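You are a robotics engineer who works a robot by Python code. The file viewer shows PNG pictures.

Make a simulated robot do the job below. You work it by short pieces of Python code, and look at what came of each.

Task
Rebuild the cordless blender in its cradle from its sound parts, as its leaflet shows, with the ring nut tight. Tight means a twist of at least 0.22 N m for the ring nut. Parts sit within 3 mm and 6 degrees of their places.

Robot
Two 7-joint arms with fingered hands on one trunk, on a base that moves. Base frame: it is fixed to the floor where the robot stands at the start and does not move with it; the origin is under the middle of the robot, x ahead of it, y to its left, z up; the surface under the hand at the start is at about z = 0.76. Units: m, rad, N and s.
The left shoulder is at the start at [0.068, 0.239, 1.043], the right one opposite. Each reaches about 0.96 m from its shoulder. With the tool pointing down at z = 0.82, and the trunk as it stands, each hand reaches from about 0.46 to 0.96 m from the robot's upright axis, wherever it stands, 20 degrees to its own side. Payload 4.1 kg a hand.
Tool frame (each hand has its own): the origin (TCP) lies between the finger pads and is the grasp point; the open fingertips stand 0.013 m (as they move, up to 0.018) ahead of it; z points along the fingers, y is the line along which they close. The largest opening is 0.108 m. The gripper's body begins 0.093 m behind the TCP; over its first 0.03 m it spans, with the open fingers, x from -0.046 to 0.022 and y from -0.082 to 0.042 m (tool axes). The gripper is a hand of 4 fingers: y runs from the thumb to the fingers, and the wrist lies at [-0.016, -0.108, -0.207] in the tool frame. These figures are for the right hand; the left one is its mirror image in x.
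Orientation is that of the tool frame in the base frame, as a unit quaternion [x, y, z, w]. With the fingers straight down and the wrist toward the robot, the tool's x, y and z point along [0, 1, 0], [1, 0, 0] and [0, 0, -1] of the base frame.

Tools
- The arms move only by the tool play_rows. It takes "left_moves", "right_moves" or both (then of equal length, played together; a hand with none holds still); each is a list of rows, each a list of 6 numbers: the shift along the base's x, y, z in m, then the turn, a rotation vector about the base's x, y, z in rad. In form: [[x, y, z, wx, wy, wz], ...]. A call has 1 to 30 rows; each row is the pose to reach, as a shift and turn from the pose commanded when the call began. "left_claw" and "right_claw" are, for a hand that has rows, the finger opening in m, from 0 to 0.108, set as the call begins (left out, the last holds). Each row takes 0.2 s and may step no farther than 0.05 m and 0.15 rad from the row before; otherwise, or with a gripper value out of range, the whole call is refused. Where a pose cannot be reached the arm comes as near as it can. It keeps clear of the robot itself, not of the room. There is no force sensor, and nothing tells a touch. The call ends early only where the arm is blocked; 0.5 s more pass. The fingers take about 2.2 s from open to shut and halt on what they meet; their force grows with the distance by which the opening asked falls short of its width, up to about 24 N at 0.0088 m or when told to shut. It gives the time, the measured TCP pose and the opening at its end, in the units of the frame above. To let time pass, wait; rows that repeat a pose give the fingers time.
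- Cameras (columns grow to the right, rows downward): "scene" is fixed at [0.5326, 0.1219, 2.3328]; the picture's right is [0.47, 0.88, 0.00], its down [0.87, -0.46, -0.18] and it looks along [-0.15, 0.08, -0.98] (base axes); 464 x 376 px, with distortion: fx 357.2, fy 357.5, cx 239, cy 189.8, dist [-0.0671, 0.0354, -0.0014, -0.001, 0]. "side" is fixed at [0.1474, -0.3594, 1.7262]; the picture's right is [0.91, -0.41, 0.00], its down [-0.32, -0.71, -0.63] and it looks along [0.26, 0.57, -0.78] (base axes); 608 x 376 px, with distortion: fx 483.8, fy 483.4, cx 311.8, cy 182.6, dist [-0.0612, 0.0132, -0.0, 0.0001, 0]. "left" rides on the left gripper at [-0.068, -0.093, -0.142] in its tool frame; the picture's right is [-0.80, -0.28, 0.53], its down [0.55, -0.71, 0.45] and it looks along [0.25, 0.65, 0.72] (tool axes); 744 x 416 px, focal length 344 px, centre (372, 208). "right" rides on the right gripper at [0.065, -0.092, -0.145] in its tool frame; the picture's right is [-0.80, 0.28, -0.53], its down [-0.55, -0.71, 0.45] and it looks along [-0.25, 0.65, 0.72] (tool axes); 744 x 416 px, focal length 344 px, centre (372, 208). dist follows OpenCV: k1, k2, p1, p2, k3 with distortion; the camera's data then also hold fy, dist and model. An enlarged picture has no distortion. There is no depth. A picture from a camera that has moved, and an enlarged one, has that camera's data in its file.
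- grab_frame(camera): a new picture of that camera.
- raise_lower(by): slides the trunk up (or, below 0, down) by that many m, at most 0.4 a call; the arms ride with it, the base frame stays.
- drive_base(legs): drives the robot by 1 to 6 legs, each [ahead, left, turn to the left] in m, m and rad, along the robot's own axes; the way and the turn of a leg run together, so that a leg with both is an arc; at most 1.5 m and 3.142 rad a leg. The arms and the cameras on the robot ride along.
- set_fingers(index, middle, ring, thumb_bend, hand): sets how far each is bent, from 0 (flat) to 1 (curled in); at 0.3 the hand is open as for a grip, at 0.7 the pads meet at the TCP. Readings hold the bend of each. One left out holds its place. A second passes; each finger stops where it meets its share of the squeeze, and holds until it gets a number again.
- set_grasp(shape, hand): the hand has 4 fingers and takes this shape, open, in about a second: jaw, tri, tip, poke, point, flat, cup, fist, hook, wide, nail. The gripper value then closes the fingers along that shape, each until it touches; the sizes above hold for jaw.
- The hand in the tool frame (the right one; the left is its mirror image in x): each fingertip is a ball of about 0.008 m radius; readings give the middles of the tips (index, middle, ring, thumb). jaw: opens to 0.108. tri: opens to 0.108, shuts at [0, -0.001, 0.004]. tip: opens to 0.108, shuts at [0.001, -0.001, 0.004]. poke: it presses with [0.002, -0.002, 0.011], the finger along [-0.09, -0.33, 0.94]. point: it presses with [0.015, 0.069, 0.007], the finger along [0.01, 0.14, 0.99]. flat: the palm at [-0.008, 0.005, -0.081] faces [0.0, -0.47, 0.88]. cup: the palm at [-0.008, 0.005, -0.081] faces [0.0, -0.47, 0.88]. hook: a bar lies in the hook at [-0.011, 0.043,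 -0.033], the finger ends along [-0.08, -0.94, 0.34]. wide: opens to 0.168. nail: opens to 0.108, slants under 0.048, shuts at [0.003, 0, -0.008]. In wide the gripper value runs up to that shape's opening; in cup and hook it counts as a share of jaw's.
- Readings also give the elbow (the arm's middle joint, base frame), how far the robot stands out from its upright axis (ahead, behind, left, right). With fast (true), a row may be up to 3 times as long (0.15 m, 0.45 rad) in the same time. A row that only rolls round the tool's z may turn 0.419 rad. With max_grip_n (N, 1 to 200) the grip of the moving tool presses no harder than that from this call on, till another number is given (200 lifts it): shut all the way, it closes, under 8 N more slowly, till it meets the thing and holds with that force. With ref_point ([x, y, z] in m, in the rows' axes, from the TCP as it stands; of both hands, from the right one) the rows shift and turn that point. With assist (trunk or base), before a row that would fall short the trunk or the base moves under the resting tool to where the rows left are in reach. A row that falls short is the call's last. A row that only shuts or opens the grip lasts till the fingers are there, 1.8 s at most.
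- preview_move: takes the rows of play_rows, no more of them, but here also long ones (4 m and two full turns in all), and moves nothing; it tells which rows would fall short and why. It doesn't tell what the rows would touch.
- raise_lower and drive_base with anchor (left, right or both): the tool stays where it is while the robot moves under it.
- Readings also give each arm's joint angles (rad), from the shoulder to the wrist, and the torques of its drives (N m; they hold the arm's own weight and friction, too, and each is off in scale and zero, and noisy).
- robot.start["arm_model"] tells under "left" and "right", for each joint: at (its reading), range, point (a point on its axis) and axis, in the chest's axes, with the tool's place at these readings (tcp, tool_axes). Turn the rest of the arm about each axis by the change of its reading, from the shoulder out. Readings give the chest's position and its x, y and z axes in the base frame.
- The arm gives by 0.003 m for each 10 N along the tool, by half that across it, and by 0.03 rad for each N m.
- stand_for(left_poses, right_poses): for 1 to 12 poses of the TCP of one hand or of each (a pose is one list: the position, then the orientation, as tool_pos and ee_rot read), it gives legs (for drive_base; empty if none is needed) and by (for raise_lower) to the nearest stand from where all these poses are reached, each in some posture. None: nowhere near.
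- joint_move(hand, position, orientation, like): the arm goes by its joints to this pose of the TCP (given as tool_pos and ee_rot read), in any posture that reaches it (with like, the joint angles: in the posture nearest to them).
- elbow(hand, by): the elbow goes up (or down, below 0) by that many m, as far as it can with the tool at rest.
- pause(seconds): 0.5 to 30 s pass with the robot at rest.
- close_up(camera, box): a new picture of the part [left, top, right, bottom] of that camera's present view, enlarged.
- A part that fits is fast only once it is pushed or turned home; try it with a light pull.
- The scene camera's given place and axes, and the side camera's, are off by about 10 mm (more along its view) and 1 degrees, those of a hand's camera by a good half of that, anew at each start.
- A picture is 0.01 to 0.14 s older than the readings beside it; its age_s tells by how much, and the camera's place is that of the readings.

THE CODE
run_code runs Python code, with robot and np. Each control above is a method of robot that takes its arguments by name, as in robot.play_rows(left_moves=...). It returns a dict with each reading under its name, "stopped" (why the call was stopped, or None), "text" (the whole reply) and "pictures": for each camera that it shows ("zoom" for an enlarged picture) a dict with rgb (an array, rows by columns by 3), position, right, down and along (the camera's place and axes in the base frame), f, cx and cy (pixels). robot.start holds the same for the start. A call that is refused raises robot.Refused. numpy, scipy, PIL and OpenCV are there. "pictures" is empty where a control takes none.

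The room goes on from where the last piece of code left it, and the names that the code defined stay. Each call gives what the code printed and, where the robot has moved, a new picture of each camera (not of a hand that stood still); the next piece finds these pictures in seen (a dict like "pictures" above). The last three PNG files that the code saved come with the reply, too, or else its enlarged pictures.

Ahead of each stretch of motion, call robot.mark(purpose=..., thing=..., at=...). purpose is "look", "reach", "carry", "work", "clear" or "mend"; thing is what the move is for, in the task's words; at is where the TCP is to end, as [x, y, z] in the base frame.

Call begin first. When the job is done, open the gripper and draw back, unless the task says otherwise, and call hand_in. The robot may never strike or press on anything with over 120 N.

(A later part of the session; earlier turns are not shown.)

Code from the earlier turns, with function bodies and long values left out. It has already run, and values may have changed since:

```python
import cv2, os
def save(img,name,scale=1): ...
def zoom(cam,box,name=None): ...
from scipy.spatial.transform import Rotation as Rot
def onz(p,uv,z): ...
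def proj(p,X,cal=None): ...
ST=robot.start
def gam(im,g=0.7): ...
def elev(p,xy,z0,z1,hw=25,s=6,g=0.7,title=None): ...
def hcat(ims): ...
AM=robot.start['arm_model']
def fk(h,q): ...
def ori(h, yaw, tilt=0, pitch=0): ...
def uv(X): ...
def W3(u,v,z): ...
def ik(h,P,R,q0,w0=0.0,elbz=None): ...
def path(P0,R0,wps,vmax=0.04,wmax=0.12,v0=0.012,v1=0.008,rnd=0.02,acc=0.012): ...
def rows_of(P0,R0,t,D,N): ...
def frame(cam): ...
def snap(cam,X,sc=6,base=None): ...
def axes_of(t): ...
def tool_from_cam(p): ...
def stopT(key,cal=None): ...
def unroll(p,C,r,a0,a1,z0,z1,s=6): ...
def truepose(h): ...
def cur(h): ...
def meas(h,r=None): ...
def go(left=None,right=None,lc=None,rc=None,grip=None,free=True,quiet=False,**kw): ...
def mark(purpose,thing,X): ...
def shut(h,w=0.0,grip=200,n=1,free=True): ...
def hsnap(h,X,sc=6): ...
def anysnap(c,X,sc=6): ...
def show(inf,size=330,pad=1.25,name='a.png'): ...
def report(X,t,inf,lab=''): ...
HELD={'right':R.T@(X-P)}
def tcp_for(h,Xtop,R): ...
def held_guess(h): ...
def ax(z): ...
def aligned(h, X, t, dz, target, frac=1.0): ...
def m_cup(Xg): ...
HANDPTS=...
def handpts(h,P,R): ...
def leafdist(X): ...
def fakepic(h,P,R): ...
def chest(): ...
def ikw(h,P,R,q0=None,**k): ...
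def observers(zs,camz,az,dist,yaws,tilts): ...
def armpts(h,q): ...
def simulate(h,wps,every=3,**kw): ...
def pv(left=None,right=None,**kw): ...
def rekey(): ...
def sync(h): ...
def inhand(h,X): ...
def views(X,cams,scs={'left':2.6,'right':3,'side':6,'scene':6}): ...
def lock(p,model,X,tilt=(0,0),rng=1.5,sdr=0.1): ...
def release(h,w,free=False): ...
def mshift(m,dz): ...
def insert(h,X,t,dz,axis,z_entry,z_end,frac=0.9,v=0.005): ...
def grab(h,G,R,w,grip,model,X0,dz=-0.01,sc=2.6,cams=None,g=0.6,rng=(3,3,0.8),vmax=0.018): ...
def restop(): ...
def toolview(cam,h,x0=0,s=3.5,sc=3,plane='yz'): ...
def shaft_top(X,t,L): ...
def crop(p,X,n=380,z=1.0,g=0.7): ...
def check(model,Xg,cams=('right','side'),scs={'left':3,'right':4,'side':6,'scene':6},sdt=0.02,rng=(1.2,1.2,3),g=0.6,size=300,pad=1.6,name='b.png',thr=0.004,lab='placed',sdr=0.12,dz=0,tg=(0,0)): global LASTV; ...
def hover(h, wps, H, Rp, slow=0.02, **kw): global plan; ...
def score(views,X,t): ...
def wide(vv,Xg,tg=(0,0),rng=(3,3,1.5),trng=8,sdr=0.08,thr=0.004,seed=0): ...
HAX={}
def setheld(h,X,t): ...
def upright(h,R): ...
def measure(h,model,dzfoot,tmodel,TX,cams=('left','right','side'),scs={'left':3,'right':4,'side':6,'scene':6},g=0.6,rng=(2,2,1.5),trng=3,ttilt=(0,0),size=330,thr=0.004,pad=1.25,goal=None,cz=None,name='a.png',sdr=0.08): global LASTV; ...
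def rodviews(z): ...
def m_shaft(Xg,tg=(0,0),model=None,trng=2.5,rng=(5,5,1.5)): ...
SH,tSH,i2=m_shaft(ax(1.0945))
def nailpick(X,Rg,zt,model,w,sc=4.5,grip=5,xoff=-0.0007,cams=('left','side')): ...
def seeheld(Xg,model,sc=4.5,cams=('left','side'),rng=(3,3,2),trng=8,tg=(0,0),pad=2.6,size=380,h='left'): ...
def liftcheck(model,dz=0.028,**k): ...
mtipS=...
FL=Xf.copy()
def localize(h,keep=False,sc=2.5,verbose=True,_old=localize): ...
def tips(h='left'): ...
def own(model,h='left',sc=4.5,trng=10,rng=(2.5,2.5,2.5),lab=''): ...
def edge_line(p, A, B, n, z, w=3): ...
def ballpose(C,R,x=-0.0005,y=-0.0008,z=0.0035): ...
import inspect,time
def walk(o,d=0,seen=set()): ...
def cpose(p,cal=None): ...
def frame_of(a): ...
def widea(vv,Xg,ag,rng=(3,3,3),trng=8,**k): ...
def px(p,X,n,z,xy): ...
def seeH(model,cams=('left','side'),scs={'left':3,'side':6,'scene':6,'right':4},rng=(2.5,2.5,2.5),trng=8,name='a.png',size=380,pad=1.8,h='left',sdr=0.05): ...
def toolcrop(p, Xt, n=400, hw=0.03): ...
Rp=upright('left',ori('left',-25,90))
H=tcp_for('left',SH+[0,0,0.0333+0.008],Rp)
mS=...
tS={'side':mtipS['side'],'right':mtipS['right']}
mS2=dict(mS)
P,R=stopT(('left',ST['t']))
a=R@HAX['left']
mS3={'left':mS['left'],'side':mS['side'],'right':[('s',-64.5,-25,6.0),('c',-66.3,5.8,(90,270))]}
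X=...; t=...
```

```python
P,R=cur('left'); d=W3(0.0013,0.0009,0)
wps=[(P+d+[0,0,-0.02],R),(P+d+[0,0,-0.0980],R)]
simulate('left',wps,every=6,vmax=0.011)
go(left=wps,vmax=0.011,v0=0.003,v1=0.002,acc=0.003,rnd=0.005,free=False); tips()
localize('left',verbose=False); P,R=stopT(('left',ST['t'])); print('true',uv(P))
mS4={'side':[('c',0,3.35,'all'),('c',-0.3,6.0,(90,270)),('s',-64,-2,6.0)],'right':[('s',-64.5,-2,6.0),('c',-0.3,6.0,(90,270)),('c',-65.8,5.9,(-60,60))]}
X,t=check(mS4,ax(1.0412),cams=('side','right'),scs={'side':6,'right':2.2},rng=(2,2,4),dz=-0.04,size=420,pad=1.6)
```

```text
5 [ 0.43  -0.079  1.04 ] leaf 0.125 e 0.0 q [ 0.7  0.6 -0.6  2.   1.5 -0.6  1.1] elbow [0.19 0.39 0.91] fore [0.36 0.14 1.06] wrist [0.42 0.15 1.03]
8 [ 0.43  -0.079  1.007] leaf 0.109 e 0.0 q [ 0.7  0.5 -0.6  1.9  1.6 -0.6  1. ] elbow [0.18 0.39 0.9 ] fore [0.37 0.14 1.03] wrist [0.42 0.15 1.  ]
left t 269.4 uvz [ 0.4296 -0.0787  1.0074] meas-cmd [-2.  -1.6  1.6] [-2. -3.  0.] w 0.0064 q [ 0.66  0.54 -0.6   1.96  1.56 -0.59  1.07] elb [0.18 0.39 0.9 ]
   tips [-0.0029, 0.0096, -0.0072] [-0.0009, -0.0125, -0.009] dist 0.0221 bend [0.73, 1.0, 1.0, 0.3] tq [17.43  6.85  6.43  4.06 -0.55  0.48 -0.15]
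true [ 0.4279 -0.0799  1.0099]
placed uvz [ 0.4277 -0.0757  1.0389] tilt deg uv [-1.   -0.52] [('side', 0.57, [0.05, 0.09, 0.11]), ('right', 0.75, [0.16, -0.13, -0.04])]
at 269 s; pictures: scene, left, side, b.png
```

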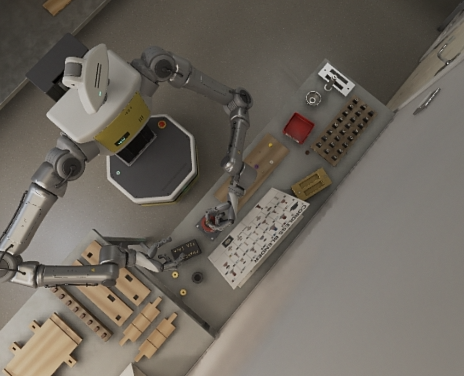

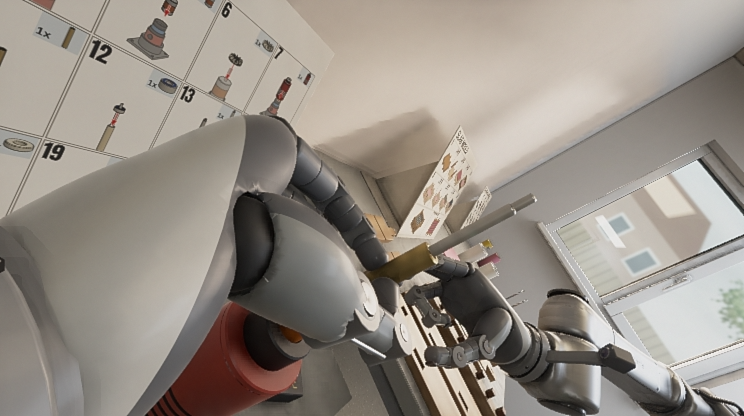

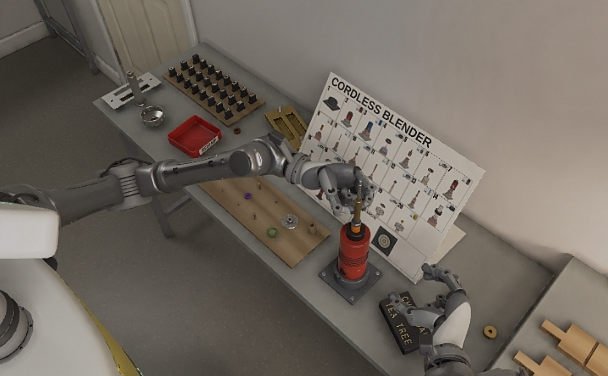

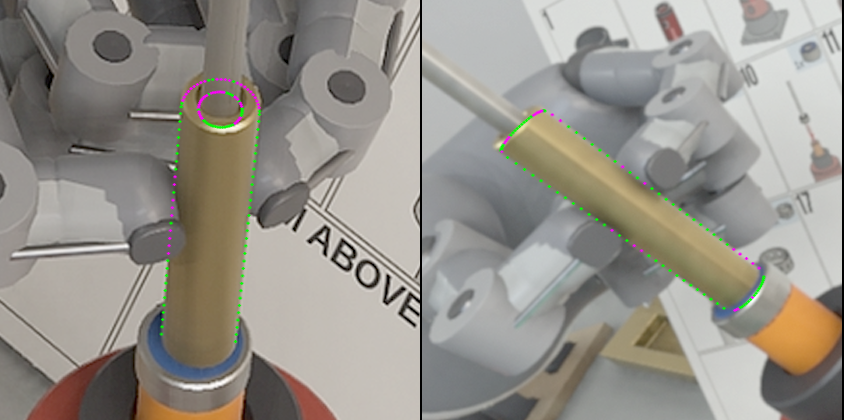

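```python
pr=hsnap('right',ax(0.975),5); pr2=hsnap('right',ax(1.042),5)
save(hcat([elev(pr,ax(1)[:2],0.955,0.995,hw=18,s=10),elev(pr2,ax(1)[:2],1.022,1.062,hw=18,s=10)]),'a.png')
```

```text
at 269 s; pictures: a.png
```

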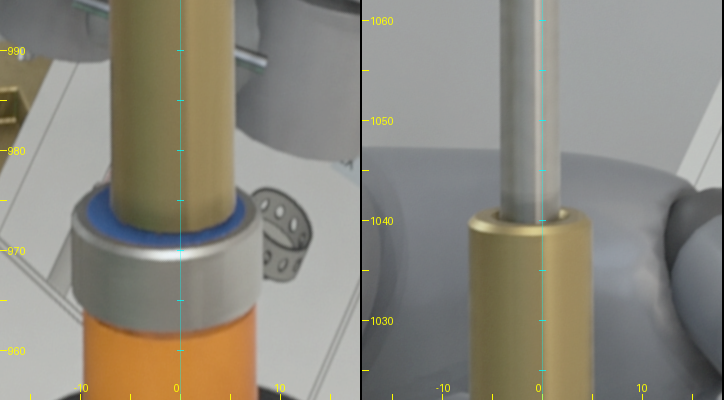

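```python
SPC_TOP=1.0412
def draw(p,segs,col=(0,255,0)):
    im=p['rgb'].copy(); o,R=cpose(p)
    for A,B in segs:
        S=np.linspace(A,B,40); ok=(S-o)@R[:,2]>0.05; u=proj(p,S)
        for i in range(39):
            if ok[i] and ok[i+1] and np.abs(u[i:i+2]).max()<5000: cv2.line(im,tuple(u[i].astype(int)),tuple(u[i+1].astype(int)),col,1,cv2.LINE_AA)
    return im
TB=[(W3(0.07,-0.41,0.85),W3(0.74,-0.41,0.85)),(W3(0.07,-0.41,0.85),W3(0.07,-1.3,0.85)),(W3(0.10,-0.425,0),W3(0.10,-0.425,0.82)),(W3(0.32,-0.41,0.76),W3(0.32,0.9,0.76))]
pc=zoom('scene',[0,100,280,376]); pc['cam']='scene'
save(gam(draw(pc,TB)),'a.png',1.6)
print(FL,uv(FL)); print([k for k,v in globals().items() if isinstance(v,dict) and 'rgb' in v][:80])
print(HANDPTS)
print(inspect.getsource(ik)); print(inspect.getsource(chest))
```

```text
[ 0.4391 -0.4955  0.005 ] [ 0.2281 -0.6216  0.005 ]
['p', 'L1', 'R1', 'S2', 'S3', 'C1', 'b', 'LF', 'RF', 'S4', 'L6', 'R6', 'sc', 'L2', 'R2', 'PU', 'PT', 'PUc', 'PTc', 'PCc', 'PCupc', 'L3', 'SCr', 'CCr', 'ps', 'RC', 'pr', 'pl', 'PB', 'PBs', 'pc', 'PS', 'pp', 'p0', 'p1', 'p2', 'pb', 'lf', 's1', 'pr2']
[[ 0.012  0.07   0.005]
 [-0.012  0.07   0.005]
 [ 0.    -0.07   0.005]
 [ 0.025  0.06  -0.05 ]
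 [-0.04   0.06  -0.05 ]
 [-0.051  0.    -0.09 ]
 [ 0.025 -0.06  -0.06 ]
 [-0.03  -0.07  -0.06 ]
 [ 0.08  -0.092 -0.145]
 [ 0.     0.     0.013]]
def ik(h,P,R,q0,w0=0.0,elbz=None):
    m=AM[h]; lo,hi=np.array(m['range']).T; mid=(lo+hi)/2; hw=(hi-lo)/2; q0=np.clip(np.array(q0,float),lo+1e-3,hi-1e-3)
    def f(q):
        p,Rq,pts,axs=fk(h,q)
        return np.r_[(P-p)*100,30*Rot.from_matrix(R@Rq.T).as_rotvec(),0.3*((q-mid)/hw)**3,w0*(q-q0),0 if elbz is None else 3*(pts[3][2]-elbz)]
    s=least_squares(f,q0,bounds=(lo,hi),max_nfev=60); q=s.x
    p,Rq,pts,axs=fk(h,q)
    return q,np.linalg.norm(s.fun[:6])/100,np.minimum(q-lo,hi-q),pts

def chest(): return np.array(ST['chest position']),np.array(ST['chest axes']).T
at 269 s; pictures: a.png
```

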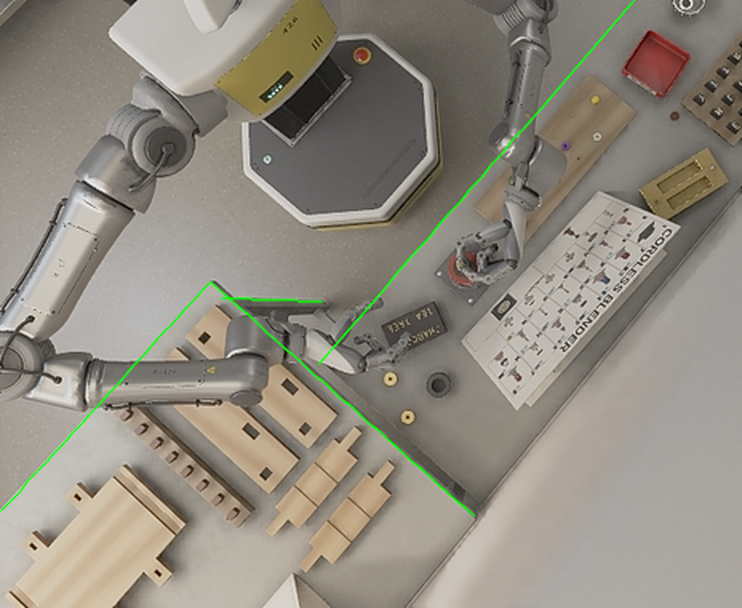

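```python
def ikc(h,P,R,q0,c,**k):
    A=chest()[1]; q,e,m,pts=ik(h,A.T@(P-c),A.T@R,q0,**k); return q,e,np.min(m)
def armc(h,q,c):
    c0,A=chest(); a=armpts(h,q)-c0+c; p,R,pts,axs=fk(h,q); sh=c+A@pts[1]; tcp=c+A@p
    return np.array([sh,a[0],a[2],a[3],tcp])
def boxd(X,lo,hi):
    X=np.array([uv(x) for x in X]); return np.linalg.norm(np.maximum(np.maximum(np.array(lo)-X,X-np.array(hi)),0),axis=1).min()
OBS={'leg':((0.095,-0.465,0),(0.14,-0.42,0.85)),'str':((0.1,-0.465,0.12),(0.74,-0.42,0.18)),'top':((0.07,-2,0.72),(0.75,-0.41,0.89)),'bench':((0.32,-0.41,0.66),(0.75,1.0,0.79))}
def clear(h,q,c):
    a=armc(h,q,c); S=np.vstack([np.linspace(a[i],a[i+1],8) for i in range(4)])
    return {k:round(float(boxd(S,*b)),3) for k,b in OBS.items()},a
c0=chest()[0]; print(uv(c0))
qs=[np.array([0.3,0.8,-0.7,1.2,0.4,-1.0,0.5]),np.array([0.3,0.8,-0.7,1.2,-2.4,0.8,-1.5])]
print(AM['right']['at'],AM['right']['range'])
FLp=FL.copy(); FLp[2]=0
for du,dv in((0,0),(-0.1,-0.1),(-0.15,-0.2)):
  for dz in(-0.4,-0.5,-0.6):
    for yaw in(-40,-15,10):
        c=c0+W3(du,dv,dz); q,e,m=ikc('right',FLp,ori('right',yaw,0,-15),qs[0],c)
        cl,a=clear('right',q,c); print(du,dv,dz,yaw,'e%.3f m%.2f'%(e,m),q.round(1),cl['leg'],cl['str'],cl['top'],'elb',uv(a[1]).round(2))
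```

```text
[-0.1458 -0.0042  1.144 ]
[1.92423, 0.64647, -1.17635, 1.51966, -1.77954, 1.61495, -1.86733] [[-1.15192, 2.96706], [-0.40143, 2.56563], [-2.56563, 2.56563], [0.03491, 2.51327], [-2.86234, 2.86234], [-2.00713, 2.00713], [-3.00197, 3.00197]]
0 0 -0.4 -40 e0.000 m0.95 [-0.   0.8 -0.6  1.   0.5 -0.5  1. ] 0.064 0.082 0.178 elb [-0.05 -0.5   0.46]
0 0 -0.4 -15 e0.000 m0.95 [ 0.1  0.9 -0.8  1.   0.9 -0.3  0.5] 0.082 0.103 0.16 elb [-0.03 -0.52  0.48]
0 0 -0.4 10 e0.000 m0.86 [ 0.1  0.8 -0.5  0.9  1.3 -0.5 -0.6] 0.078 0.138 0.166 elb [-0.02 -0.5   0.46]
0 0 -0.5 -40 e0.000 m1.04 [-0.1  1.1 -0.7  1.4  0.5 -0.6  1.3] 0.085 0.088 0.215 elb [-0.09 -0.57  0.44]
0 0 -0.5 -15 e0.000 m1.11 [ 0.   1.2 -0.9  1.4  0.6 -0.4  1. ] 0.11 0.114 0.2 elb [-0.06 -0.59  0.48]
0 0 -0.5 10 e0.000 m1.12 [ 0.1  1.2 -1.   1.4  1.2 -0.3  0.1] 0.12 0.127 0.193 elb [-0.04 -0.59  0.49]
0 0 -0.6 -40 e0.000 m0.78 [-0.2  1.3 -0.6  1.7  0.6 -0.7  1.4] 0.091 0.094 0.266 elb [-0.09 -0.61  0.43]
0 0 -0.6 -15 e0.000 m0.81 [-0.1  1.4 -0.8  1.7  0.7 -0.5  1. ] 0.113 0.116 0.256 elb [-0.08 -0.62  0.46]
0 0 -0.6 10 e0.000 m0.83 [ 0.1  1.5 -1.   1.7  1.1 -0.3  0.3] 0.124 0.13 0.243 elb [-0.05 -0.62  0.48]
-0.1 -0.1 -0.4 -40 e0.000 m0.93 [ 0.2  0.6 -0.6  1.   0.3 -0.7  1.1] 0.079 0.083 0.231 elb [-0.09 -0.55  0.43]
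-0.1 -0.1 -0.4 -15 e0.000 m0.93 [ 0.2  0.7 -0.7  1.   0.6 -0.5  0.7] 0.1 0.105 0.226 elb [-0.08 -0.57  0.45]
-0.1 -0.1 -0.4 10 e0.000 m0.90 [ 0.2  0.7 -0.6  0.9  1.  -0.5 -0.2] 0.113 0.128 0.222 elb [-0.07 -0.57  0.45]
-0.1 -0.1 -0.5 -40 e0.000 m1.09 [ 0.1  0.8 -0.6  1.4  0.4 -0.9  1.3] 0.084 0.087 0.266 elb [-0.13 -0.62  0.38]
-0.1 -0.1 -0.5 -15 e0.000 m1.09 [ 0.1  1.  -0.8  1.4  0.6 -0.7  0.9] 0.106 0.11 0.262 elb [-0.11 -0.64  0.41]
-0.1 -0.1 -0.5 10 e0.000 m1.12 [ 0.2  1.  -0.8  1.4  0.9 -0.6  0.2] 0.123 0.129 0.259 elb [-0.1  -0.65  0.42]
-0.1 -0.1 -0.6 -40 e0.000 m0.77 [ 0.1  1.1 -0.7  1.7  0.5 -1.   1.4] 0.09 0.093 0.31 elb [-0.13 -0.68  0.36]
-0.1 -0.1 -0.6 -15 e0.000 m0.79 [ 0.1  1.2 -0.7  1.7  0.7 -0.8  1. ] 0.11 0.113 0.31 elb [-0.13 -0.69  0.37]
-0.1 -0.1 -0.6 10 e0.000 m0.83 [ 0.   1.  -0.4  1.7  0.9 -0.9  0.2] 0.122 0.128 0.311 elb [-0.14 -0.67  0.33]
-0.15 -0.2 -0.4 -40 e0.000 m0.89 [ 0.2  0.5 -0.7  1.   0.2 -0.8  1.3] 0.085 0.088 0.269 elb [-0.1  -0.6   0.41]
-0.15 -0.2 -0.4 -15 e0.000 m0.95 [ 0.3  0.6 -0.8  1.   0.4 -0.6  0.9] 0.106 0.11 0.263 elb [-0.1  -0.63  0.43]
-0.15 -0.2 -0.4 10 e0.000 m0.94 [ 0.3  0.6 -0.8  1.   0.7 -0.5  0.2] 0.122 0.128 0.257 elb [-0.09 -0.64  0.44]
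-0.15 -0.2 -0.5 -40 e0.000 m0.95 [ 0.2  0.7 -0.7  1.4  0.3 -1.1  1.4] 0.09 0.093 0.303 elb [-0.13 -0.68  0.36]
-0.15 -0.2 -0.5 -15 e0.000 m1.08 [ 0.2  0.8 -0.8  1.4  0.5 -0.8  1. ] 0.113 0.116 0.3 elb [-0.12 -0.7   0.38]
-0.15 -0.2 -0.5 10 e0.000 m1.09 [ 0.3  0.9 -0.9  1.4  0.7 -0.7  0.5] 0.129 0.134 0.298 elb [-0.11 -0.71  0.39]
-0.15 -0.2 -0.6 -40 e0.000 m0.76 [ 0.2  0.9 -0.8  1.7  0.5 -1.2  1.5] 0.094 0.097 0.342 elb [-0.12 -0.74  0.31]
-0.15 -0.2 -0.6 -15 e0.000 m0.77 [ 0.2  1.  -0.7  1.7  0.5 -1.1  1. ] 0.114 0.117 0.342 elb [-0.13 -0.75  0.32]
-0.15 -0.2 -0.6 10 e0.000 m0.79 [ 0.2  1.  -0.7  1.7  0.7 -0.9  0.5] 0.13 0.135 0.342 elb [-0.13 -0.75  0.33]
at 269 s; pictures: none, as the robot has not moved
```

```python
def simc(h,P0,R0,q,c,wps,every=3,N=18):
    t,D=path(P0,R0,wps); rows=rows_of(P0,R0,t,D,N)
    for i,r in enumerate(rows):
        P=P0+r[:3]; R=Rot.from_rotvec(r[3:]).as_matrix()@R0; q,e,m=ikc(h,P,R,q,c,w0=1.0)
        if i%every==every-1 or i==len(rows)-1:
            cl,a=clear(h,q,c); print(i,uv(P).round(2),'e%.3f m%.2f'%(e,m),q.round(1),cl,'elb',uv(a[1]).round(2),'wr',uv(a[3]).round(2))
    return P,R,q
wR=[(W3(0.27,-0.36,1.04),ori('right',-20,50)),(W3(0.02,-0.62,1.03),ori('right',-45,15)),(W3(-0.09,-0.72,0.93),ori('right',-55,0))]
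P,R,q=simc('right',*cur('right'),np.array(ST['right_joint angles']),c0,wR)
print('lowered'); c1=c0+[0,0,-0.5]
wR2=[(W3(0.02,-0.69,0.2),ori('right',-35,0,-5)),(W3(0.2,-0.63,0.07),ori('right',-15,0,-15)),(FLp,ori('right',-15,0,-15))]
P2,R2,q2=simc('right',P+[0,0,-0.5],R,q,c1,wR2)
print('left'); Pl,Rl=cur('left')
wL=[(Pl+Rl@np.array([0,0,-0.045]),Rl),(W3(0.33,0.1,1.01),ori('left',-25,80)),(W3(0.17,0.25,1.0),ori('left',-5,60))]
_=simc('left',Pl,Rl,np.array(ST['left_joint angles']),c0,wL)
```

```text
2 [ 0.33 -0.3   1.01] e0.003 m0.24 [ 0.5  2.  -0.8  2.3 -2.2 -0.  -1.2] {'leg': 0.239, 'str': 0.837, 'top': 0.16, 'bench': 0.219} elb [-0.06 -0.6   1.29] wr [ 0.17 -0.44  1.11]
5 [ 0.23 -0.4   1.04] e0.000 m0.04 [ 0.4  2.5 -1.   2.3 -2.2 -0.3 -1.1] {'leg': 0.211, 'str': 0.859, 'top': 0.149, 'bench': 0.263} elb [-0.14 -0.49  1.43] wr [ 0.07 -0.5   1.18]
8 [ 0.14 -0.5   1.03] e0.057 m0.00 [ 0.6  2.6 -1.3  2.3 -2.7 -0.3 -0.8] {'leg': 0.152, 'str': 0.814, 'top': 0.103, 'bench': 0.273} elb [-0.18 -0.49  1.42] wr [ 0.01 -0.57  1.16]
11 [ 0.04 -0.6   1.03] e0.069 m0.00 [-0.5  2.6 -1.6  2.  -1.7 -1.3 -1.9] {'leg': 0.224, 'str': 0.827, 'top': 0.113, 'bench': 0.422} elb [ 0.02 -0.49  1.42] wr [-0.14 -0.62  1.16]
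14 [-0.05 -0.68  0.97] e0.006 m0.00 [-0.6  2.6 -1.6  2.  -1.5 -1.1 -2. ] {'leg': 0.285, 'str': 0.829, 'top': 0.141, 'bench': 0.491} elb [ 0.04 -0.49  1.41] wr [-0.15 -0.62  1.17]
17 [-0.09 -0.72  0.93] e0.000 m0.12 [-0.6  2.4 -1.6  1.9 -1.4 -0.9 -2.1] {'leg': 0.325, 'str': 0.815, 'top': 0.165, 'bench': 0.533} elb [ 0.01 -0.52  1.39] wr [-0.17 -0.64  1.14]
lowered
2 [-0.06 -0.71  0.36] e0.000 m0.24 [-0.5  2.3 -1.4  1.9 -1.4 -0.8 -2.3] {'leg': 0.127, 'str': 0.343, 'top': 0.084, 'bench': 0.36} elb [-0.01 -0.55  0.86] wr [-0.14 -0.64  0.57]
5 [-0.01 -0.7   0.26] e0.000 m0.40 [-0.5  2.1 -1.3  1.8 -1.3 -0.6 -2.6] {'leg': 0.162, 'str': 0.269, 'top': 0.124, 'bench': 0.39} elb [-0.05 -0.6   0.8 ] wr [-0.09 -0.65  0.47]
8 [ 0.05 -0.68  0.18] e0.000 m0.12 [-0.3  1.9 -1.2  1.7 -1.2 -0.3 -2.9] {'leg': 0.178, 'str': 0.219, 'top': 0.152, 'bench': 0.403} elb [-0.08 -0.62  0.72] wr [-0.02 -0.65  0.39]
11 [ 0.14 -0.65  0.11] e0.002 m0.00 [ 0.2  1.7 -1.4  1.5 -1.3 -0.1 -3. ] {'leg': 0.154, 'str': 0.183, 'top': 0.139, 'bench': 0.383} elb [-0.05 -0.63  0.65] wr [ 0.08 -0.64  0.34]
14 [ 0.21 -0.63  0.05] e0.005 m0.00 [ 0.2  1.4 -1.2  1.3 -1.5  0.2 -3. ] {'leg': 0.139, 'str': 0.159, 'top': 0.167, 'bench': 0.373} elb [-0.02 -0.62  0.55] wr [ 0.16 -0.62  0.27]
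17 [ 0.23 -0.62  0.  ] e0.010 m0.00 [ 0.2  1.3 -1.1  1.1 -1.6  0.2 -3. ] {'leg': 0.128, 'str': 0.149, 'top': 0.18, 'bench': 0.372} elb [-0.01 -0.6   0.5 ] wr [ 0.17 -0.61  0.23]
left
2 [ 0.44 -0.03  1.01] e0.000 m0.59 [ 0.6  0.6 -0.5  1.9  1.7 -0.7  0.9] {'leg': 0.518, 'str': 0.916, 'top': 0.4, 'bench': 0.179} elb [0.17 0.41 0.91] wr [0.43 0.21 1.  ]
5 [0.38 0.04 1.01] e0.000 m0.38 [ 0.5  0.8 -0.4  2.1  1.8 -0.7  0.9] {'leg': 0.544, 'str': 0.949, 'top': 0.467, 'bench': 0.219} elb [0.11 0.48 0.91] wr [0.37 0.28 1.02]
8 [0.32 0.11 1.01] e0.000 m0.20 [ 0.3  0.9 -0.2  2.3  1.9 -0.8  0.8] {'leg': 0.582, 'str': 0.984, 'top': 0.534, 'bench': 0.219} elb [0.04 0.54 0.94] wr [0.3  0.34 1.03]
11 [0.25 0.17 1.01] e0.006 m0.00 [-0.1  1.4 -0.1  2.5  2.1 -0.4  0.7] {'leg': 0.627, 'str': 1.017, 'top': 0.597, 'bench': 0.224} elb [-0.06  0.61  1.09] wr [0.21 0.4  1.06]
14 [0.2  0.22 1.  ] e0.003 m0.00 [-1.1  1.7  0.9  2.5  2.8 -0.2 -0.1] {'leg': 0.665, 'str': 1.044, 'top': 0.645, 'bench': 0.243} elb [-0.12  0.6   1.24] wr [0.12 0.43 1.08]
17 [0.17 0.25 1.  ] e0.025 m0.00 [-1.2  1.6  0.9  2.5  2.7 -0.4 -0. ] {'leg': 0.696, 'str': 1.06, 'top': 0.678, 'bench': 0.245} elb [-0.18  0.6   1.21] wr [0.1  0.46 1.07]
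at 269 s; pictures: none, as the robot has not moved
```

```python
for du,dv,dz in((-0.28,-0.22,-0.55),(-0.33,-0.25,-0.6),(-0.36,-0.33,-0.6)):
    c=c0+W3(du,dv,dz); print('stand',du,dv,dz)
    for yaw,tl,pt in((-15,0,-15),(-15,-45,0),(-15,45,0),(-70,0,0),(30,0,0),(30,45,0),(30,-45,0)):
        q,e,m=ikc('right',FLp,ori('right',yaw,tl,pt),qs[0],c)
        cl,a=clear('right',q,c); print('  ',yaw,tl,pt,'e%.3f m%.2f'%(e,m),q.round(1),cl['leg'],cl['str'],cl['top'],'elb',uv(a[1]).round(2))
    c=c0+W3(du,dv,0)
    for Pp,Rp_ in((W3(-0.03,-0.75,1.02),ori('right',-35,10,35)),(W3(-0.03,-0.72,0.9),ori('right',-30,0,20))):
        q,e,m=ikc('right',Pp,Rp_,qs[0],c); cl,a=clear('right',q,c); print('   pre e%.3f m%.2f'%(e,m),q.round(1),cl,'elb',uv(a[1]).round(2))
```

```text
stand -0.28 -0.22 -0.55
   -15 0 -15 e0.000 m1.13 [ 0.6  0.7 -0.9  1.2  0.7 -0.9  0.9] 0.108 0.112 0.393 elb [-0.14 -0.68  0.36]
   -15 -45 0 e0.000 m0.76 [ 0.5  0.4 -0.8  0.9 -0.3 -1.2  0.9] 0.0 0.0 0.415 elb [-0.14 -0.56  0.29]
   -15 45 0 e0.000 m0.88 [ 0.3  0.5  0.   1.   1.4 -0.7 -0.1] 0.18 0.197 0.436 elb [-0.21 -0.63  0.28]
   -70 0 0 e0.000 m0.64 [ 0.5  0.2 -0.3  1.  -0.3 -1.3  1.6] 0.019 0.012 0.423 elb [-0.15 -0.53  0.27]
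   30 0 0 e0.000 m1.11 [ 0.4  0.7 -0.6  1.2  1.1 -0.7 -0.4] 0.162 0.168 0.419 elb [-0.18 -0.69  0.33]
   30 45 0 e0.060 m0.33 [ 0.7  0.6 -0.1  0.4  1.6 -1.3 -0.9] 0.147 0.164 0.358 elb [-0.08 -0.63  0.38]
   30 -45 0 e0.000 m1.01 [ 0.3  0.6 -0.8  1.2 -0.5 -0.6  0.6] 0.098 0.099 0.438 elb [-0.23 -0.66  0.29]
   pre e0.015 m0.00 [-1.2  1.3  0.6  2.5 -0.2 -0.9  1.9] {'leg': 0.357, 'str': 0.893, 'top': 0.155, 'bench': 0.538} elb [-0.53 -0.81  1.16]
   pre e0.000 m0.00 [-1.1  1.7  0.2  2.5 -0.1 -1.1  2. ] {'leg': 0.288, 'str': 0.775, 'top': 0.1, 'bench': 0.48} elb [-0.42 -0.84  1.21]
stand -0.33 -0.25 -0.6
   -15 0 -15 e0.000 m1.06 [ 0.7  0.7 -1.   1.1  0.8 -0.9  0.9] 0.108 0.112 0.427 elb [-0.14 -0.69  0.34]
   -15 -45 0 e0.000 m0.71 [ 0.7  0.3 -0.9  0.8 -0.2 -1.3  0.9] 0.0 0.0 0.46 elb [-0.14 -0.57  0.27]
   -15 45 0 e0.000 m0.92 [ 0.4  0.5 -0.1  1.1  1.3 -0.7  0.1] 0.18 0.197 0.496 elb [-0.23 -0.67  0.25]
   -70 0 0 e0.000 m0.61 [ 0.6  0.2 -0.3  0.9 -0.3 -1.4  1.6] 0.02 0.011 0.472 elb [-0.16 -0.54  0.25]
   30 0 0 e0.000 m1.12 [ 0.6  0.7 -0.7  1.2  1.1 -0.7 -0.3] 0.163 0.168 0.463 elb [-0.18 -0.71  0.31]
   30 45 0 e0.057 m0.33 [ 0.8  0.5 -0.2  0.4  1.6 -1.3 -0.8] 0.149 0.169 0.402 elb [-0.1  -0.65  0.35]
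   30 -45 0 e0.000 m0.99 [ 0.4  0.6 -0.8  1.2 -0.3 -0.7  0.4] 0.097 0.099 0.496 elb [-0.23 -0.68  0.25]
   pre e0.006 m0.00 [-1.2  1.6  0.6  2.5 -0.2 -1.1  2.1] {'leg': 0.355, 'str': 0.895, 'top': 0.16, 'bench': 0.538} elb [-0.49 -0.87  1.21]
   pre e0.001 m0.00 [ 0.7 -0.3  1.   2.5 -0.3 -1.7 -0.6] {'leg': 0.269, 'str': 0.728, 'top': 0.1, 'bench': 0.48} elb [-0.18 -0.38  0.85]
stand -0.36 -0.33 -0.6
   -15 0 -15 e0.000 m0.97 [ 0.8  0.6 -1.1  1.   0.7 -1.   1. ] 0.111 0.114 0.431 elb [-0.14 -0.72  0.34]
   -15 -45 0 e0.000 m0.54 [ 0.9  0.2 -1.4  0.6  0.2 -1.3  1.1] 0.0 0.0 0.439 elb [-0.12 -0.58  0.31]
   -15 45 0 e0.000 m0.96 [ 0.5  0.6 -0.5  1.1  1.2 -0.4  0.4] 0.18 0.197 0.511 elb [-0.24 -0.75  0.26]
   -70 0 0 e0.000 m0.61 [ 0.8  0.2 -0.6  0.7 -0.  -1.4  1.8] 0.019 0.018 0.464 elb [-0.14 -0.6   0.29]
   30 0 0 e0.000 m1.02 [ 0.7  0.6 -0.8  1.1  1.  -0.7 -0.1] 0.166 0.169 0.468 elb [-0.18 -0.75  0.31]
   30 45 0 e0.054 m0.33 [ 0.9  0.5 -0.2  0.4  1.6 -1.2 -0.7] 0.154 0.174 0.411 elb [-0.11 -0.69  0.35]
   30 -45 0 e0.000 m0.88 [ 0.5  0.5 -0.9  1.1 -0.3 -0.8  0.5] 0.098 0.099 0.506 elb [-0.22 -0.71  0.25]
   pre e0.042 m0.00 [ 0.8 -0.3  0.7  2.5 -0.5 -1.6 -0.4] {'leg': 0.263, 'str': 0.764, 'top': 0.146, 'bench': 0.496} elb [-0.16 -0.44  0.9 ]
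   pre e0.000 m0.01 [ 0.1  0.1  0.   2.5 -0.4 -1.7  0.3] {'leg': 0.288, 'str': 0.759, 'top': 0.1, 'bench': 0.48} elb [-0.36 -0.61  0.77]
at 269 s; pictures: none, as the robot has not moved
```

```python
DU,DV=-0.28,-0.18
Pl,Rl=cur('left'); Pr,Rr=cur('right')
wL=[(Pl+Rl@np.array([0,0,-0.04]),Rl),(W3(0.40,0.03,1.02),Rl)]
wR=[(W3(0.37,-0.30,1.02),ori('right',-14,60)),(W3(0.33,-0.42,1.08),ori('right',-20,45))]
_=simc('left',Pl,Rl,np.array(ST['left_joint angles']),c0,wL,N=8,every=4)
P,R,q=simc('right',Pr,Rr,np.array(ST['right_joint angles']),c0,wR,N=8,every=2)
c=c0+W3(DU,DV,0); PRE=(W3(-0.07,-0.86,1.03),ori('right',-45,5,10))
q1,e,m=ikc('right',*PRE,np.array([0.3,1.3,-0.7,1.8,0.6,-1.0,1.0]),c); print(q1.round(2),e,m)
for s in np.linspace(0,1,9):
    qq=q+(q1-q)*s; cl,a=clear('right',qq,c); print(round(s,2),uv(a[4]).round(2),'elb',uv(a[1]).round(2),'wr',uv(a[3]).round(2),cl['top'])
c1=c+[0,0,-0.55]
wR2=[(W3(0.0,-0.74,0.22),ori('right',-30,0,-3)),(W3(0.19,-0.635,0.08),ori('right',-10,0,-15)),(FLp,ori('right',-10,0,-15))]
_=simc('right',PRE[0]+[0,0,-0.55],PRE[1],q1,c1,wR2)
```

```text
3 [ 0.43 -0.01  1.01] e0.000 m0.55 [ 0.6  0.6 -0.5  2.   1.8 -0.7  0.9] {'leg': 0.524, 'str': 0.926, 'top': 0.415, 'bench': 0.185} elb [0.16 0.42 0.9 ] wr [0.42 0.22 1.  ]
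7 [0.4  0.03 1.02] e0.000 m0.45 [ 0.5  0.7 -0.4  2.1  1.8 -0.7  0.9] {'leg': 0.547, 'str': 0.953, 'top': 0.459, 'bench': 0.205} elb [0.13 0.46 0.91] wr [0.39 0.26 1.01]
1 [ 0.38 -0.27  1.  ] e0.004 m0.36 [ 1.1  1.8 -1.3  2.2 -2.2 -0.  -1.1] {'leg': 0.245, 'str': 0.832, 'top': 0.16, 'bench': 0.208} elb [ 0.   -0.61  1.24] wr [ 0.23 -0.43  1.08]
3 [ 0.36 -0.34  1.04] e0.005 m0.15 [ 0.1  2.1 -0.3  2.2 -2.7 -0.1 -0.5] {'leg': 0.277, 'str': 0.863, 'top': 0.165, 'bench': 0.249} elb [-0.06 -0.57  1.34] wr [ 0.2  -0.48  1.14]
5 [ 0.34 -0.39  1.07] e0.000 m0.21 [ 0.2  2.3 -0.5  2.1 -2.6 -0.2 -0.5] {'leg': 0.294, 'str': 0.887, 'top': 0.177, 'bench': 0.276} elb [-0.07 -0.53  1.4 ] wr [ 0.18 -0.51  1.19]
7 [ 0.33 -0.42  1.08] e0.000 m0.12 [ 0.2  2.4 -0.5  2.1 -2.6 -0.3 -0.5] {'leg': 0.298, 'str': 0.9, 'top': 0.19, 'bench': 0.29} elb [-0.08 -0.5   1.43] wr [ 0.17 -0.53  1.21]
[-0.57  1.12  0.92  2.29  0.88 -1.5   0.92] 3.727805359017687e-05 0.22100935685446021
0.0 [ 0.05 -0.6   1.08] elb [-0.36 -0.68  1.43] wr [-0.11 -0.71  1.21] 0.191
0.12 [ 0.07 -0.48  1.14] elb [-0.34 -0.72  1.39] wr [-0.08 -0.65  1.18] 0.247
0.25 [ 0.08 -0.44  1.24] elb [-0.33 -0.76  1.34] wr [-0.07 -0.61  1.18] 0.322
0.38 [ 0.1  -0.5   1.33] elb [-0.32 -0.78  1.28] wr [-0.07 -0.58  1.2 ] 0.324
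0.5 [ 0.1  -0.61  1.37] elb [-0.34 -0.8   1.22] wr [-0.08 -0.59  1.22] 0.321
0.62 [ 0.09 -0.74  1.33] elb [-0.36 -0.81  1.17] wr [-0.09 -0.63  1.24] 0.326
0.75 [ 0.06 -0.84  1.23] elb [-0.39 -0.81  1.12] wr [-0.11 -0.68  1.25] 0.338
0.88 [ 0.   -0.88  1.12] elb [-0.43 -0.8   1.07] wr [-0.14 -0.74  1.24] 0.243
1.0 [-0.07 -0.86  1.03] elb [-0.48 -0.77  1.03] wr [-0.19 -0.78  1.21] 0.198
2 [-0.05 -0.82  0.4 ] e0.000 m0.20 [-0.5  1.1  0.7  2.3  0.8 -1.4  1. ] {'leg': 0.357, 'str': 0.445, 'top': 0.267, 'bench': 0.58} elb [-0.48 -0.77  0.46] wr [-0.16 -0.76  0.59]
5 [-0.02 -0.77  0.29] e0.000 m0.25 [-0.4  1.   0.3  2.3  0.6 -1.3  1. ] {'leg': 0.31, 'str': 0.347, 'top': 0.295, 'bench': 0.561} elb [-0.45 -0.76  0.42] wr [-0.12 -0.73  0.49]
8 [ 0.03 -0.72  0.2 ] e0.000 m0.43 [-0.2  1.  -0.   2.1  0.5 -1.3  0.9] {'leg': 0.243, 'str': 0.265, 'top': 0.333, 'bench': 0.531} elb [-0.39 -0.74  0.38] wr [-0.05 -0.7   0.41]
11 [ 0.13 -0.67  0.13] e0.000 m0.75 [ 0.1  0.9 -0.3  1.8  0.6 -1.2  0.7] {'leg': 0.155, 'str': 0.205, 'top': 0.369, 'bench': 0.477} elb [-0.28 -0.71  0.35] wr [ 0.06 -0.67  0.35]
14 [ 0.2  -0.63  0.05] e0.000 m0.90 [ 0.4  0.7 -0.5  1.3  0.6 -1.1  0.5] {'leg': 0.112, 'str': 0.143, 'top': 0.424, 'bench': 0.466} elb [-0.19 -0.65  0.33] wr [ 0.15 -0.64  0.28]
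17 [ 0.23 -0.62  0.  ] e0.000 m1.01 [ 0.5  0.6 -0.5  1.1  0.6 -1.   0.5] {'leg': 0.103, 'str': 0.108, 'top': 0.412, 'bench': 0.497} elb [-0.15 -0.61  0.32] wr [ 0.17 -0.63  0.23]
at 269 s; pictures: none, as the robot has not moved
```

```python
mark('clear','brass spacer',W3(0.40,0.03,1.02))
release('left',0.03)
wR=[(W3(0.375,-0.26,1.06),Rr)]
go(left=wL,right=wR,vmax=0.025,v0=0.006,rnd=0.015)
localize('left',verbose=False); pl=hsnap('left',ax(1.03),1.3); ps=snap('side',ax(1.03),6)
X,t,inf=m_shaft(SH) if False else (None,None,None)
save(hcat([elev(pl,ax(1)[:2],0.94,1.105,hw=25,s=3.5),elev(ps,ax(1)[:2],0.94,1.105,hw=25,s=3.5)]),'a.png')
```

```text
left t 270.9 uvz [ 0.4296 -0.0787  1.0074] meas-cmd [-1.7 -1.6  0.5] [ 0. -1. -2.] w 0.0302 q [ 0.66  0.54 -0.6   1.96  1.56 -0.59  1.07] elb [0.18 0.39 0.9 ]
left t 273.5 uvz [0.398  0.0294 1.0208] meas-cmd [-2.5 -0.7  1. ] [-1. -2. -1.] w 0.0302 q [ 0.51  0.74 -0.41  2.09  1.83 -0.68  0.93] elb [0.13 0.47 0.91]
right t 273.5 uvz [ 0.3743 -0.2591  1.0603] meas-cmd [-1.3  1.6  0.6] [ 5. -2.  4.] w 0.0603 q [ 2.33  1.81 -2.51  2.22 -2.58 -0.04 -0.68] elb [-0.02 -0.59  1.3 ]
at 273 s; pictures: scene, right, left, side, a.png
```

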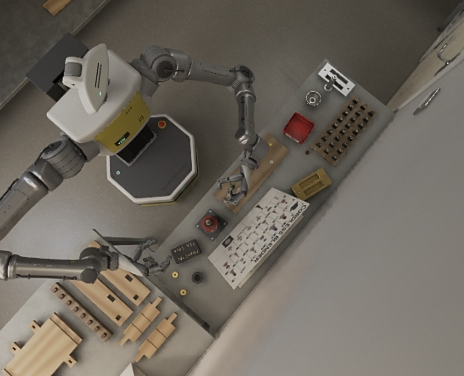

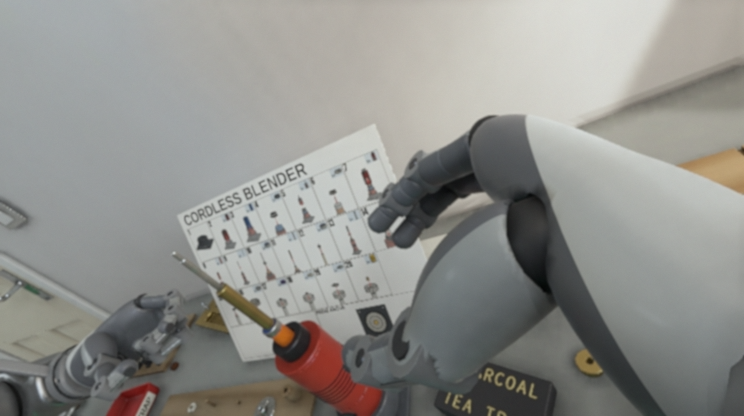

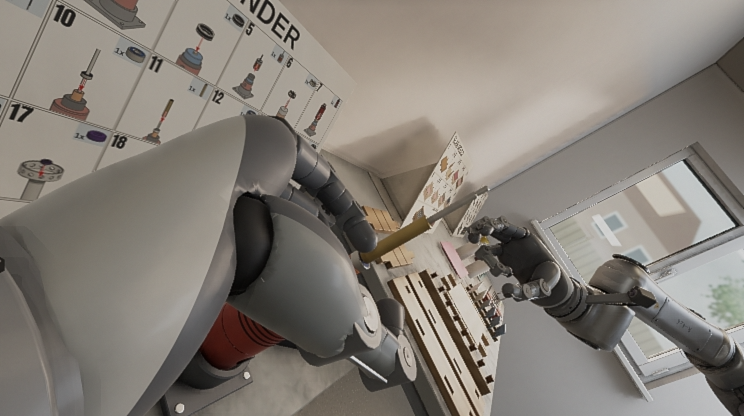

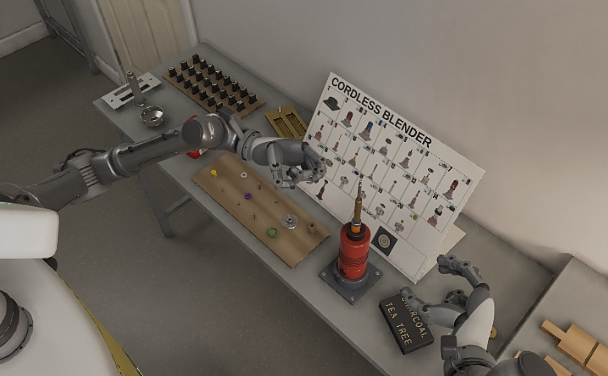

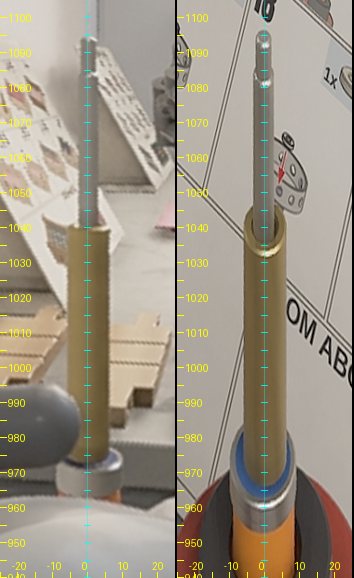

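```python
pc=zoom('scene',[0,0,232,188]); pc['cam']='scene'
bx=np.array(ST['robot x, y, heading']); print(bx,ST['stands out'])
cen=np.array([bx[0],bx[1],0])+W3(DU,DV,0)
segs=[]
for zz in (0.0,0.3):
    pts=[cen+[0.33*np.cos(a),0.33*np.sin(a),zz] for a in np.linspace(0,2*np.pi,17)]; segs+=list(zip(pts[:-1],pts[1:]))
im=draw(pc,segs); print(im.shape)
save(gam(im,0.55),'a.png',1.8)
f=frame('scene')
for name,xy in(('edge a',(10,122)),('edge b',(110,20)),('box',(50,110)),('box2',(28,88))):
    print(name,[uv(onz(pc,np.array(xy)*im.shape[1]/232,z)).round(2) for z in(0,0.4,0.8)])
```

```text
[-0.1389 -0.0589  0.38  ] [0.629, 0.289, 0.553, 0.673]
(380, 464, 3)
edge a [array([-1.15, -0.44,  0.  ]), array([-0.86, -0.38,  0.4 ]), array([-0.57, -0.32,  0.8 ])]
edge b [array([-1.16,  0.57,  0.  ]), array([-0.87,  0.46,  0.4 ]), array([-0.58,  0.35,  0.8 ])]
box [array([-1. , -0.2,  0. ]), array([-0.74, -0.18,  0.4 ]), array([-0.48, -0.16,  0.8 ])]
box2 [array([-1.23, -0.18,  0.  ]), array([-0.93, -0.17,  0.4 ]), array([-0.63, -0.15,  0.8 ])]
at 273 s; pictures: a.png
```

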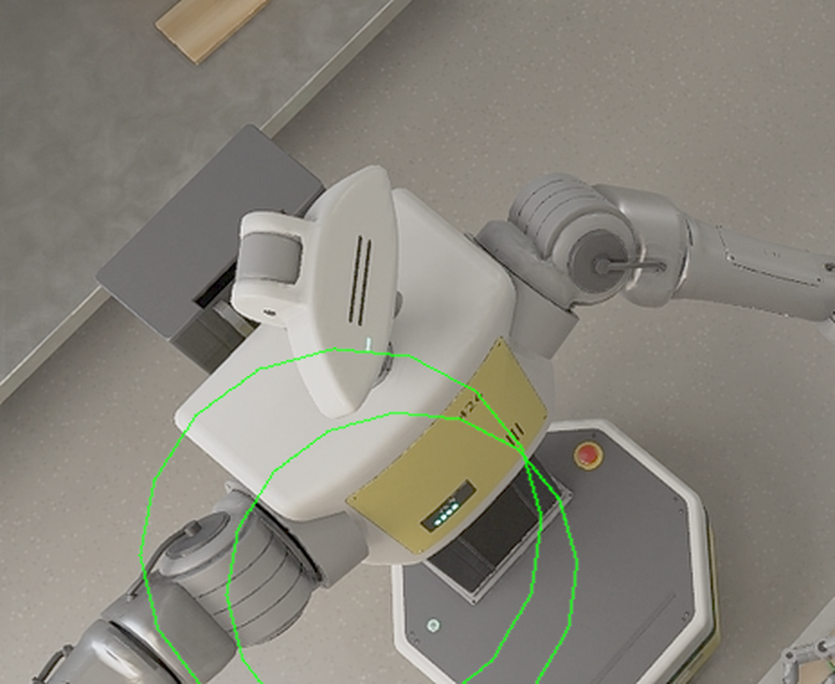

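```python
ps=zoom('side',[0,0,202,125]); ps['cam']='side'
for xy in((88,70),(97,62),(45,10),(5,195),(60,300)):
    f=frame('side'); print(xy,uv(onz(f,np.array(xy),0)).round(2))
pc2=zoom('scene',[0,0,155,150]); pc2['cam']='scene'
save(hcat([gam(ps['rgb'],0.5),gam(pc2['rgb'],0.5)]),'a.png')
save(gam(robot.start['pictures']['scene']['rgb'],0.6),'b.png',2)
```

```text
(88, 70) [0.7  2.13 0.  ]
(97, 62) [0.78 2.16 0.  ]
(45, 10) [0.83 2.91 0.  ]
(5, 195) [-0.02  1.58  0.  ]
(60, 300) [-0.1   0.91  0.  ]
at 273 s; pictures: a.png, b.png
```

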